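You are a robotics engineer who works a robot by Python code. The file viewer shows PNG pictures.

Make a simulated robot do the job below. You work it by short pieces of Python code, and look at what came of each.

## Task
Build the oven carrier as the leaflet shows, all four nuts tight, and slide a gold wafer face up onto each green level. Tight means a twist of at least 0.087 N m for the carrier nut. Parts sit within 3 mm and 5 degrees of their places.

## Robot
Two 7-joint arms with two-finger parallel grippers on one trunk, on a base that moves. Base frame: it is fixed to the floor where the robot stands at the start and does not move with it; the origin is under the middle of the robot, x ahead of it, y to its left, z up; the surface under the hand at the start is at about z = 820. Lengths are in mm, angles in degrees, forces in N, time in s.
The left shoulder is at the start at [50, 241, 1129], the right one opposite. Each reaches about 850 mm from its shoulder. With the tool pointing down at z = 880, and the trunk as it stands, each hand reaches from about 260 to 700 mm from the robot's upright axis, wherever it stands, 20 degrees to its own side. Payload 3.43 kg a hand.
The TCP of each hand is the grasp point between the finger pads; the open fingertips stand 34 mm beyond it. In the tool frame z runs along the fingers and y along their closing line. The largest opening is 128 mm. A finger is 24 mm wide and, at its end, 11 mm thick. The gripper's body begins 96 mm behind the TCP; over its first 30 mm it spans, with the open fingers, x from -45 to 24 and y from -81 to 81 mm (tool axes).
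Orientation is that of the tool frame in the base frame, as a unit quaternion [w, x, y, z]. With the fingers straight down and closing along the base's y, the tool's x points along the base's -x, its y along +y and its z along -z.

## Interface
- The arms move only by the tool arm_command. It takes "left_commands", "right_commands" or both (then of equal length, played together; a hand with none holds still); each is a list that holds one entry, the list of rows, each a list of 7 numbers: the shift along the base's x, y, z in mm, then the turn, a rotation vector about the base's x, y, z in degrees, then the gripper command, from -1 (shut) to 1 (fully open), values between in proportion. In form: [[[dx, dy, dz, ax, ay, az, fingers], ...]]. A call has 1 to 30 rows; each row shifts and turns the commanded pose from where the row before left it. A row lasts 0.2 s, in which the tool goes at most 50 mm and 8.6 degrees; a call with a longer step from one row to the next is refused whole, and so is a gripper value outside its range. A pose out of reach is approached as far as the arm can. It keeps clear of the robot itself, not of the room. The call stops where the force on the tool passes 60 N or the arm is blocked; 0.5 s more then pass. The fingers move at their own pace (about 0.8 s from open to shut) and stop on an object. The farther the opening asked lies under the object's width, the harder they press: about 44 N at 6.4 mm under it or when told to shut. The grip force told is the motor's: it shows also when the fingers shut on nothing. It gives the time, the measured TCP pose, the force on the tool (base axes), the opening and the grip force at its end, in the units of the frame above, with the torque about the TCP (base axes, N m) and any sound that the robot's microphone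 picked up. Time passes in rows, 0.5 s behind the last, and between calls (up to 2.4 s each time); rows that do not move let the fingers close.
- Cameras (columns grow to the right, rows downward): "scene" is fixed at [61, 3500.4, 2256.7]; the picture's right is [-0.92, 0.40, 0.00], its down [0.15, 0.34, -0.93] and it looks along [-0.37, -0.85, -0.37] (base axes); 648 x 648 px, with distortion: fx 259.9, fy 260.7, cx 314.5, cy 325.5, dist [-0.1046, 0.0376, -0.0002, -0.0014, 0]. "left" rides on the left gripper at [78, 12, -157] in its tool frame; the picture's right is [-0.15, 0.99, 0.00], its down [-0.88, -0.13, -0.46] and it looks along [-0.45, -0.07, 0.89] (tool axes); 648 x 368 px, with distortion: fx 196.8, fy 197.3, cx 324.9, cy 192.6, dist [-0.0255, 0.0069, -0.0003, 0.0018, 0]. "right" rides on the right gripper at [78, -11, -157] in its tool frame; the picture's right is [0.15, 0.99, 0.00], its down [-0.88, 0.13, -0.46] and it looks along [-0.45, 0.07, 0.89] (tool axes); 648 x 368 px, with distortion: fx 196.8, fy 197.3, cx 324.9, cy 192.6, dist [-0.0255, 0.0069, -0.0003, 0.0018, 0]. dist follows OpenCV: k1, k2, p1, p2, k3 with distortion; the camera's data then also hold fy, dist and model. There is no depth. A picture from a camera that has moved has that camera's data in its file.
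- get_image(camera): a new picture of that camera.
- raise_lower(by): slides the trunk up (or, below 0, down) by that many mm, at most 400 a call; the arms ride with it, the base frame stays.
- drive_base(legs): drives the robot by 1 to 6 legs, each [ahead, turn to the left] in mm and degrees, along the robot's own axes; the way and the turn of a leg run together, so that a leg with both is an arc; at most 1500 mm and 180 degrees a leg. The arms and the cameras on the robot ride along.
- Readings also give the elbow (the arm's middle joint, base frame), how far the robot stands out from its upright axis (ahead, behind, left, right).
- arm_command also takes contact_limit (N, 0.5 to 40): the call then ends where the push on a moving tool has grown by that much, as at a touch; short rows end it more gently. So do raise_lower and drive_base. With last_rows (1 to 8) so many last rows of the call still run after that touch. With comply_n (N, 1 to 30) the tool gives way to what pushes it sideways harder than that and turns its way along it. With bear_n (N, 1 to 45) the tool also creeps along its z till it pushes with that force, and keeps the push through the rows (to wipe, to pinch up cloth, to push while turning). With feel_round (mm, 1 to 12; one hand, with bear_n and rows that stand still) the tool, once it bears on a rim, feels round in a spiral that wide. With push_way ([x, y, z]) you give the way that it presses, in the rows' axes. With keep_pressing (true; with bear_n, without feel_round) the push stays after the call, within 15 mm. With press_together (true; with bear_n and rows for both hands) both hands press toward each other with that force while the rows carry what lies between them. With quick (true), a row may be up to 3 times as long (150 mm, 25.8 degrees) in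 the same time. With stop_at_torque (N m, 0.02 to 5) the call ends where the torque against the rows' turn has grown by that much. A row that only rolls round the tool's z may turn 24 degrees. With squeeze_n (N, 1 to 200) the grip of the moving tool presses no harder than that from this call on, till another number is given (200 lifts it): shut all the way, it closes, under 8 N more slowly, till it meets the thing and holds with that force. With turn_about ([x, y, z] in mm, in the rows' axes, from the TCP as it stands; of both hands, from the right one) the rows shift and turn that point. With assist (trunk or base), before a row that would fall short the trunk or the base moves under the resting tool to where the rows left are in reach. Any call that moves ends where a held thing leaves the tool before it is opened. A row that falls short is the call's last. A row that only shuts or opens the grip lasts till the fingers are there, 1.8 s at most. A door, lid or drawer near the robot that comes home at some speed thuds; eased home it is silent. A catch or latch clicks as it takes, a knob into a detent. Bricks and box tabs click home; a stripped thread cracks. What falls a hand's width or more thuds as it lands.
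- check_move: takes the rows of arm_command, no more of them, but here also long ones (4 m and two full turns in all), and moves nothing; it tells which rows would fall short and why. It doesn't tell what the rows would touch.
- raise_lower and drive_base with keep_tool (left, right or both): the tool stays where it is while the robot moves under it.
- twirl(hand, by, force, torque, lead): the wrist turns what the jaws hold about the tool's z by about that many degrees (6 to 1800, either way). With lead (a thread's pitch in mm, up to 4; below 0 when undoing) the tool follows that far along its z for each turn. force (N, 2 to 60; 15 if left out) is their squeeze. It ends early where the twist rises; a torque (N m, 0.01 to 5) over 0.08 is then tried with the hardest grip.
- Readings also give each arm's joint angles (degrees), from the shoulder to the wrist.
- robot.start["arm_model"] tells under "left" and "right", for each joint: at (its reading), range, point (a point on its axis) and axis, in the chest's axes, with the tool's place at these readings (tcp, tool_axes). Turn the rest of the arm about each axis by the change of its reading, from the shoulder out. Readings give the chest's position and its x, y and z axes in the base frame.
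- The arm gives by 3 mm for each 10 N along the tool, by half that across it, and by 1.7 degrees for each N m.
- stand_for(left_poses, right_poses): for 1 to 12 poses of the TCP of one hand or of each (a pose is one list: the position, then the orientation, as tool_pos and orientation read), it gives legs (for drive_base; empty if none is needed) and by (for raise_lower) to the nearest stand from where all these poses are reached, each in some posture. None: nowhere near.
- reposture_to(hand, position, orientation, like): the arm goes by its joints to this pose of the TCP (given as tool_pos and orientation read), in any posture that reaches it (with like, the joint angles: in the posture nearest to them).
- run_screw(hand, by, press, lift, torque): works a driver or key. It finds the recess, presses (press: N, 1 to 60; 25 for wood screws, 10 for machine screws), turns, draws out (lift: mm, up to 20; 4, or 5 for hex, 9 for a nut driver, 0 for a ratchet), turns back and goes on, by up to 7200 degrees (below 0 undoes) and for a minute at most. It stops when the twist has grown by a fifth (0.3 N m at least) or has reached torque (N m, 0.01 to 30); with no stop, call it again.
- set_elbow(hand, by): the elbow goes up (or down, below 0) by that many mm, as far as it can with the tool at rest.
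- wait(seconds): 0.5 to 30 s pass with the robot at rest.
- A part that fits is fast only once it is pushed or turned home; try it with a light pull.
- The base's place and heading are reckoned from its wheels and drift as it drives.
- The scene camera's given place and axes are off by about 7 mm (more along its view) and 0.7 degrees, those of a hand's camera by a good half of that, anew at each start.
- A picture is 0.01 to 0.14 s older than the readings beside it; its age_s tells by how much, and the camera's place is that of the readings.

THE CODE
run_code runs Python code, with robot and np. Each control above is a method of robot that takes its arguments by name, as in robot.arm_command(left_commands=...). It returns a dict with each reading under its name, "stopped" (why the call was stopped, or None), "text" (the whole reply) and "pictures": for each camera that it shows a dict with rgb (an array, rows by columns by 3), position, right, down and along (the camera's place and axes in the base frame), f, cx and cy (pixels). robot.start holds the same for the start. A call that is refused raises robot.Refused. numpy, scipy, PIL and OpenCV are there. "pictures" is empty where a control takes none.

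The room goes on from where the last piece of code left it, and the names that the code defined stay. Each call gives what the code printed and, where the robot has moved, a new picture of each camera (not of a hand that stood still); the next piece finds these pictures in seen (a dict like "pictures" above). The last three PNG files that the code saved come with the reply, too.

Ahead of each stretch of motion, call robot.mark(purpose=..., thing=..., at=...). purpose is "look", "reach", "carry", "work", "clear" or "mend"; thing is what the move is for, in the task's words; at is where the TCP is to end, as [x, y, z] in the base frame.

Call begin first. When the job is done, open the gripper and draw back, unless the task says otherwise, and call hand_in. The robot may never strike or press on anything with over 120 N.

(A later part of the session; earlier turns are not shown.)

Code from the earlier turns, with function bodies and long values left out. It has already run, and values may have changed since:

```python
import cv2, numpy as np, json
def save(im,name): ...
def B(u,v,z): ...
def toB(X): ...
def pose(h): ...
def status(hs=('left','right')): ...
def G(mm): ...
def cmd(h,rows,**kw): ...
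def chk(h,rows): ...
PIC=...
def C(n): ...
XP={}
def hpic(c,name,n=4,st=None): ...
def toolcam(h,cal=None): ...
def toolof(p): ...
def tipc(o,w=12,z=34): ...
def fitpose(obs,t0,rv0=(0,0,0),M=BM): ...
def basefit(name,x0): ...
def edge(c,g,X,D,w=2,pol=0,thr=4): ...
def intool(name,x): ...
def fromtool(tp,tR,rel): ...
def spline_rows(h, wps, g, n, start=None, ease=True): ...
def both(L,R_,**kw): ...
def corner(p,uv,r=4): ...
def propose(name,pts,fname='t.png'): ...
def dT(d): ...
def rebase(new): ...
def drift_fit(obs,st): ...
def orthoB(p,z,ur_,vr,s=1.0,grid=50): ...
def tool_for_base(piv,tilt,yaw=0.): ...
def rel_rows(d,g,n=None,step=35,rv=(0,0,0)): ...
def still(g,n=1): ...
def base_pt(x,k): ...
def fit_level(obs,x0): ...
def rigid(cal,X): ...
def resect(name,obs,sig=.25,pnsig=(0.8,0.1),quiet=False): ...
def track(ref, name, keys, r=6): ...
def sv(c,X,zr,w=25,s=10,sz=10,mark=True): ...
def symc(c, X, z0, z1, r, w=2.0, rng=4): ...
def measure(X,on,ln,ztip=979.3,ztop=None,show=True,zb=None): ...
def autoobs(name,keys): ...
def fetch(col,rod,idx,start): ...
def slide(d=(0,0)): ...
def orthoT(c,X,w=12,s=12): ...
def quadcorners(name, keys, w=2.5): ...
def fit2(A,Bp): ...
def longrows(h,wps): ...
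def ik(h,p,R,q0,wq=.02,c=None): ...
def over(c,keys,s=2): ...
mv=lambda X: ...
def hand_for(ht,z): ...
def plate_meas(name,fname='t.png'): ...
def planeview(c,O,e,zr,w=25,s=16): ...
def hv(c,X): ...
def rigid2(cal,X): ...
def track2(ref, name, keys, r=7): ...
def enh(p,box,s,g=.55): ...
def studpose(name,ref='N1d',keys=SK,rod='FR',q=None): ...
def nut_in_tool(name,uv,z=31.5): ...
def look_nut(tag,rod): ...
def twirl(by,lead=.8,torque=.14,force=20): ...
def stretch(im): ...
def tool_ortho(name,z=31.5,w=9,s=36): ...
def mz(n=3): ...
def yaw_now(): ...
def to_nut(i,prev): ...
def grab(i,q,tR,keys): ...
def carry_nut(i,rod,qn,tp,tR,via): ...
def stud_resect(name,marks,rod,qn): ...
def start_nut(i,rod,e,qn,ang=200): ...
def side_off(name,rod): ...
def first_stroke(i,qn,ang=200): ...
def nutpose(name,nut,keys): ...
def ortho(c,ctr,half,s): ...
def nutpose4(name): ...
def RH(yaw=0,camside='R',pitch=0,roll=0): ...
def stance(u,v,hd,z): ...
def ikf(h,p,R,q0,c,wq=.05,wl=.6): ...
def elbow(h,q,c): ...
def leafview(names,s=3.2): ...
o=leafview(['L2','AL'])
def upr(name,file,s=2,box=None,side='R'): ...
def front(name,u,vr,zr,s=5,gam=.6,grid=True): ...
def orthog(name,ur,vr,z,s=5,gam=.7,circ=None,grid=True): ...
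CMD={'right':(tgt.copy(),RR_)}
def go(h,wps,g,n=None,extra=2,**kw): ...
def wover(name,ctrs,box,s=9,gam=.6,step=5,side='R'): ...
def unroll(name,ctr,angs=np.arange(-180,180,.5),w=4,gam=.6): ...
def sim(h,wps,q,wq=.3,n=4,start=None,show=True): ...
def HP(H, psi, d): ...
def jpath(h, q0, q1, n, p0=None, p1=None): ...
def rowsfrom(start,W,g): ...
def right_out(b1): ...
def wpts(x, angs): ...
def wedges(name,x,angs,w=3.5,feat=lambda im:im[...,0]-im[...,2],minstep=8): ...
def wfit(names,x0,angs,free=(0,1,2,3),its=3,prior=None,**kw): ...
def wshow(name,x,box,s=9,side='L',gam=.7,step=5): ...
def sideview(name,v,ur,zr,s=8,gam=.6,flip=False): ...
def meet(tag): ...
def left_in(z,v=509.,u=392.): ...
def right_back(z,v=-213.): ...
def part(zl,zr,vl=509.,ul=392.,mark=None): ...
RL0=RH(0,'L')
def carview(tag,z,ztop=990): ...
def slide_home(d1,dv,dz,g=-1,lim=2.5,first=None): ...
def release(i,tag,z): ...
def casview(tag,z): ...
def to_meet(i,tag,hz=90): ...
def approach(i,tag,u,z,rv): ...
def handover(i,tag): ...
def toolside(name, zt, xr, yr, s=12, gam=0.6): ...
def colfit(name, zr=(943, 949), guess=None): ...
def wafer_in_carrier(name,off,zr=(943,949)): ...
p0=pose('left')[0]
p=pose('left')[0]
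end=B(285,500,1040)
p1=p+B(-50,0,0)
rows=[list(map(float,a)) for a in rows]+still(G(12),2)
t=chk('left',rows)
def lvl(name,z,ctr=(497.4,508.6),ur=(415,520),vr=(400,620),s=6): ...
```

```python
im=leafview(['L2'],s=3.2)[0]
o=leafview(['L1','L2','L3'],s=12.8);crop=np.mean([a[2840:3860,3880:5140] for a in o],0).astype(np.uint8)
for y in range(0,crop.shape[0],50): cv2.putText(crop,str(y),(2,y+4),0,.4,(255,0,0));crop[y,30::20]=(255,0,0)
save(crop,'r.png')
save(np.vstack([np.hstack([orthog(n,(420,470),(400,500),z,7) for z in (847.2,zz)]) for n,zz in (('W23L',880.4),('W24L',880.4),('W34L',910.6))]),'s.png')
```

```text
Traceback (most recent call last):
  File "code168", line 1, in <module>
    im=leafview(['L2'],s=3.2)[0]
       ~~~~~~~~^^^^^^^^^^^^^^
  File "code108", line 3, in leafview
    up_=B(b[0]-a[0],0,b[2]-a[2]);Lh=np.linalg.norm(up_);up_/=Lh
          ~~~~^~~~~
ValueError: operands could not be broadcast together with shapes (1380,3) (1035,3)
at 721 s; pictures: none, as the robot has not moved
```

```python
a=toB(XP['leafBR']);b=toB(XP['leafTL'])
o=leafview(['L1','L2','L3'],s=12.8);crop=np.mean([k[2840:3860,3880:5140] for k in o],0).astype(np.uint8)
for y in range(0,crop.shape[0],50): cv2.putText(crop,str(y),(2,y+4),0,.4,(255,0,0));crop[y,30::20]=(255,0,0)
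save(crop,'r.png')
save(np.vstack([np.hstack([orthog(n,(420,470),(400,500),z,7) for z in (847.2,zz)]) for n,zz in (('W23L',880.4),('W24L',880.4),('W34L',910.6))]),'s.png')
```

```text
at 721 s; pictures: r.png, s.png
```

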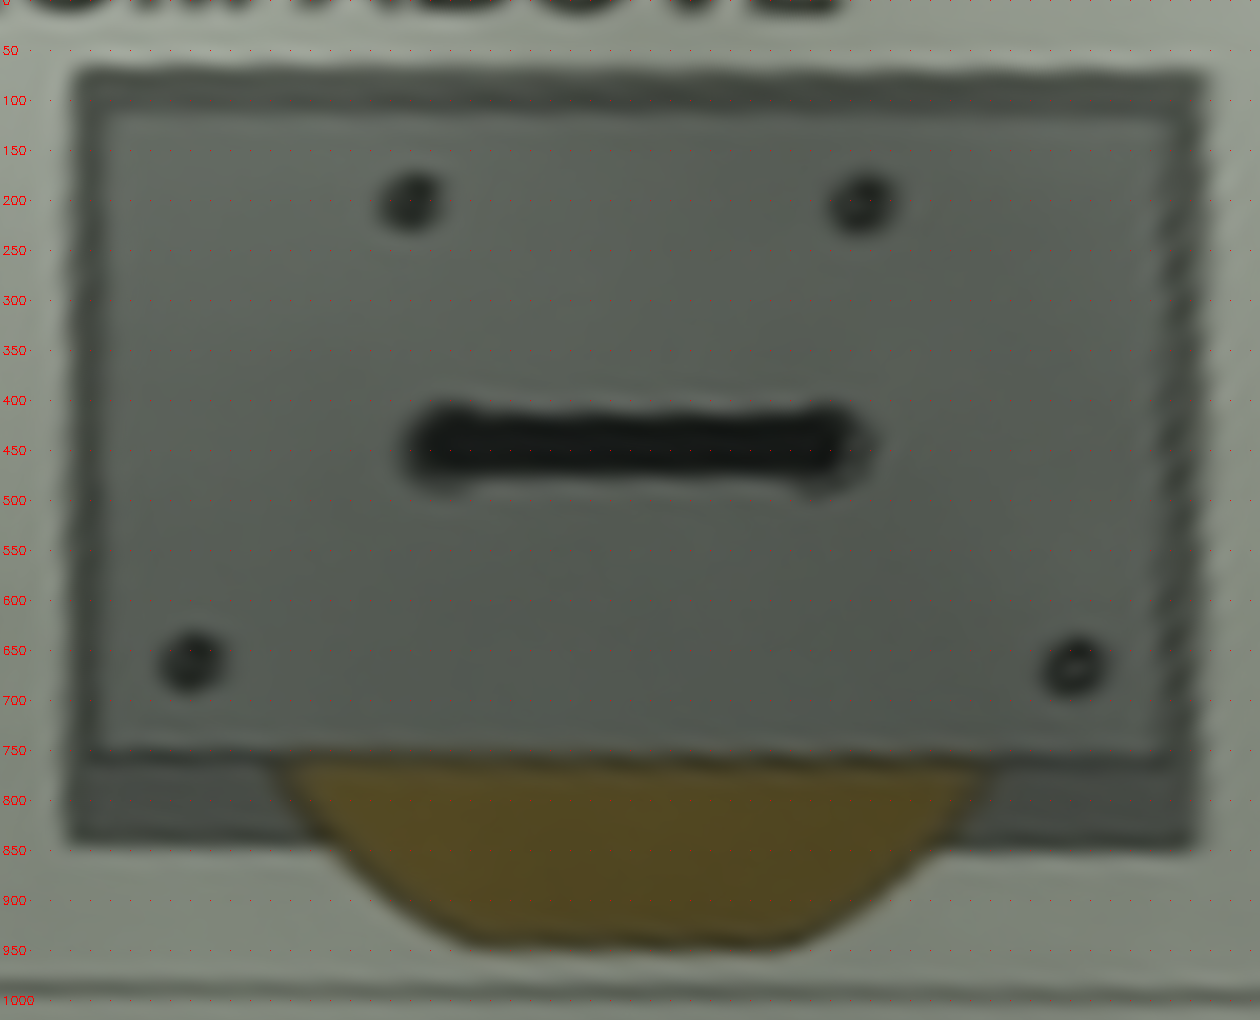

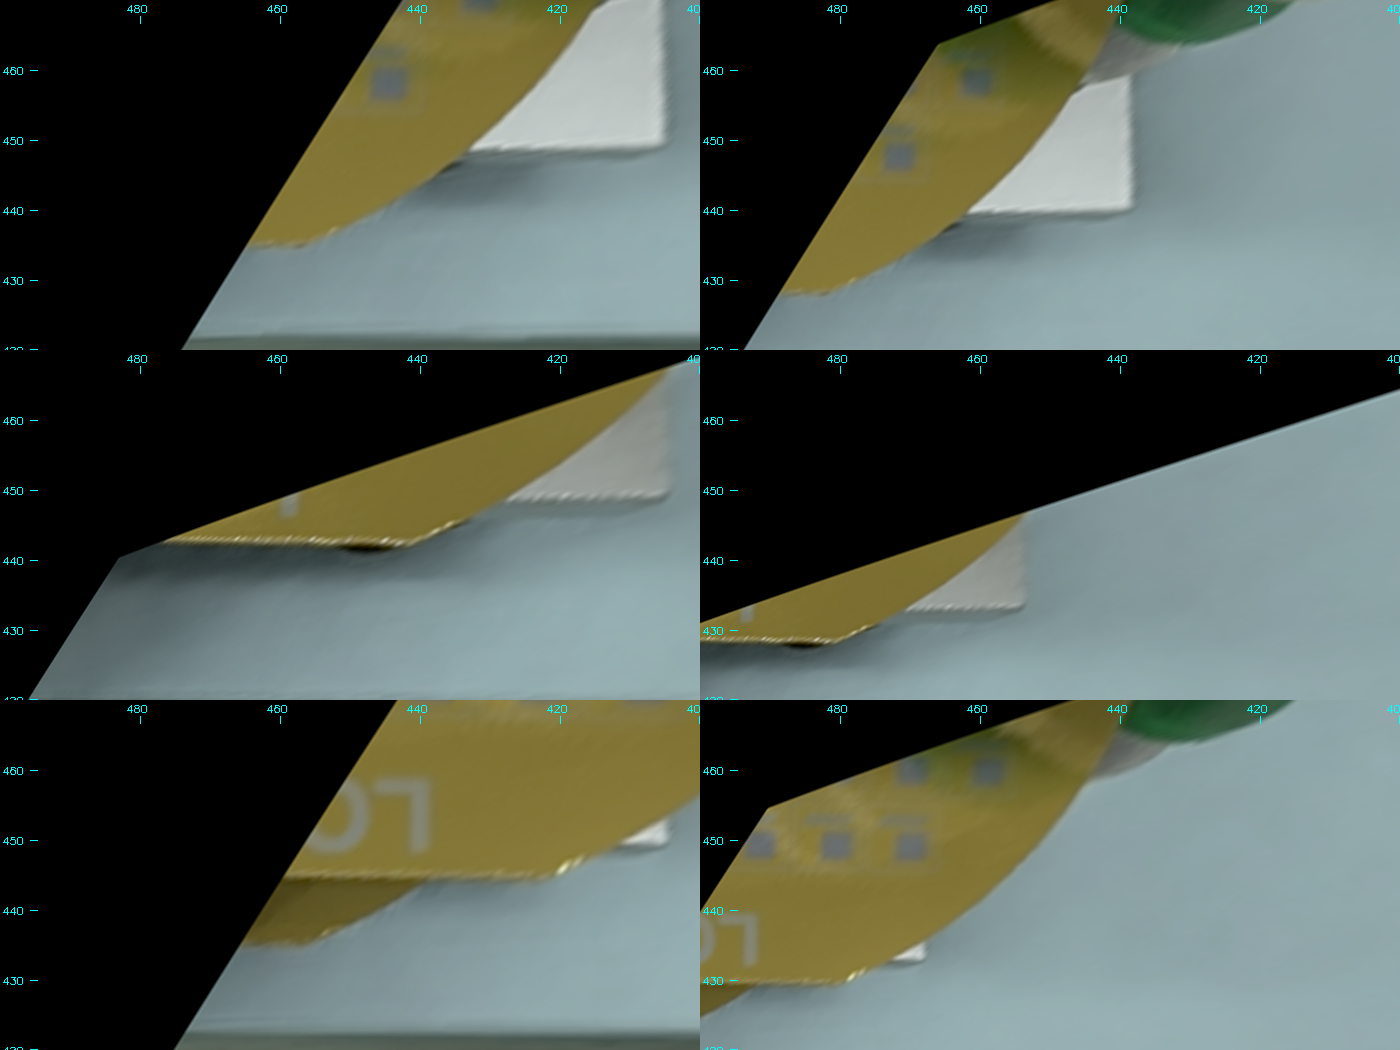

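```python
robot.mark(purpose='clear',thing='the finished carrier',at=list(map(float,pose('left')[0])))
r=both(still(1,1),still(1,1));status()
hpic('left','W42L',10);hpic('right','W42R',8)
_=upr('W42L','l.png',6,(160,20,360,260),side='L')
```

```text
left B [ 286.91  500.53 1038.7 ] z [ 1. -0.  0.] x [0. 1. 0.] F [0.54 0.02 0.  ] M [-0.01, -0.01, 0.01] open 127.9 gf 0.1 q [6.7, 21.4, -57.1, 143.3, -50.3, -67.1, -40.4]
right B [287.66  61.18 984.6 ] z [ 0.34  0.94 -0.01] x [ 0.94 -0.34  0.  ] F [-0.22  0.01 -0.3 ] M [-0.02, 0.02, -0.01] open 128.0 gf 0.0 q [30.9, 104.2, -80.6, 102.2, 26.0, 72.3, -53.3]
t 722.9 stopped None base [45.6, 380.6, -13.3] chest [45.8, 381.5, 1166.0]
at 723 s; pictures: scene, right, left, l.png
```

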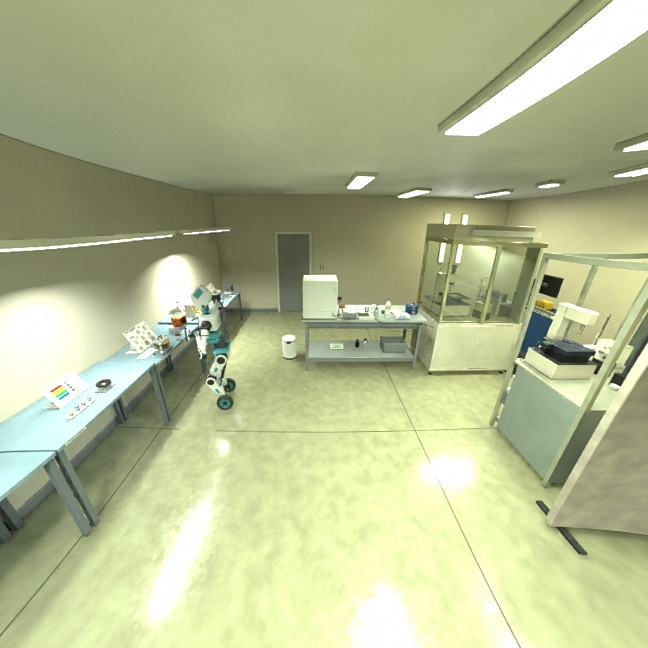

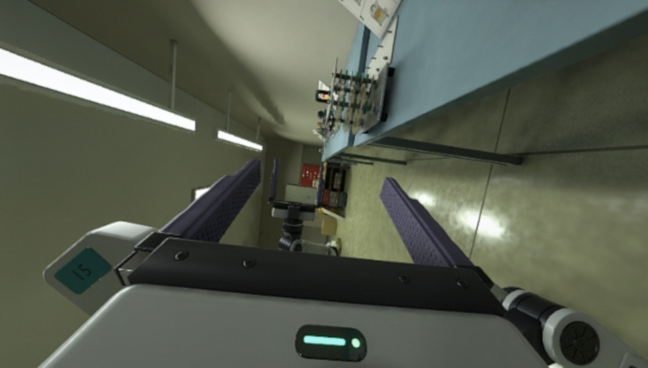

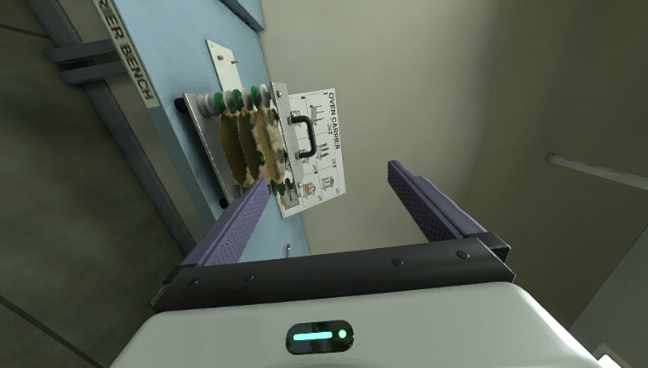

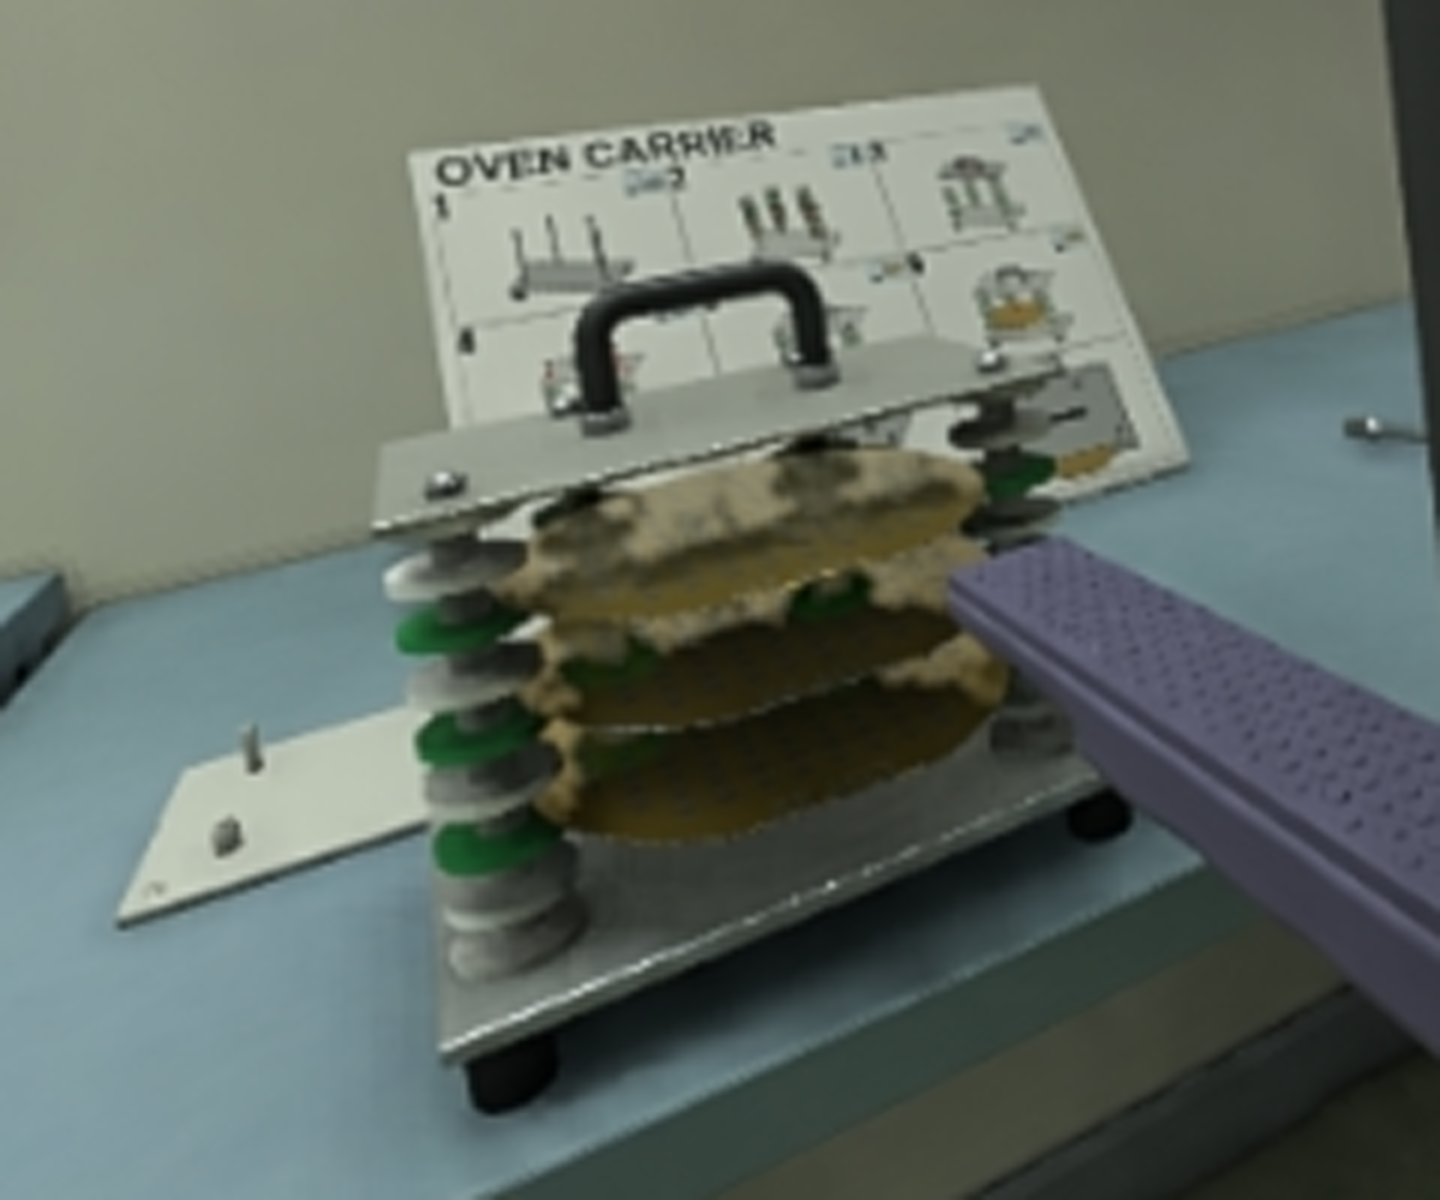

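Request:
hand_in()

```text
Handed in.
```

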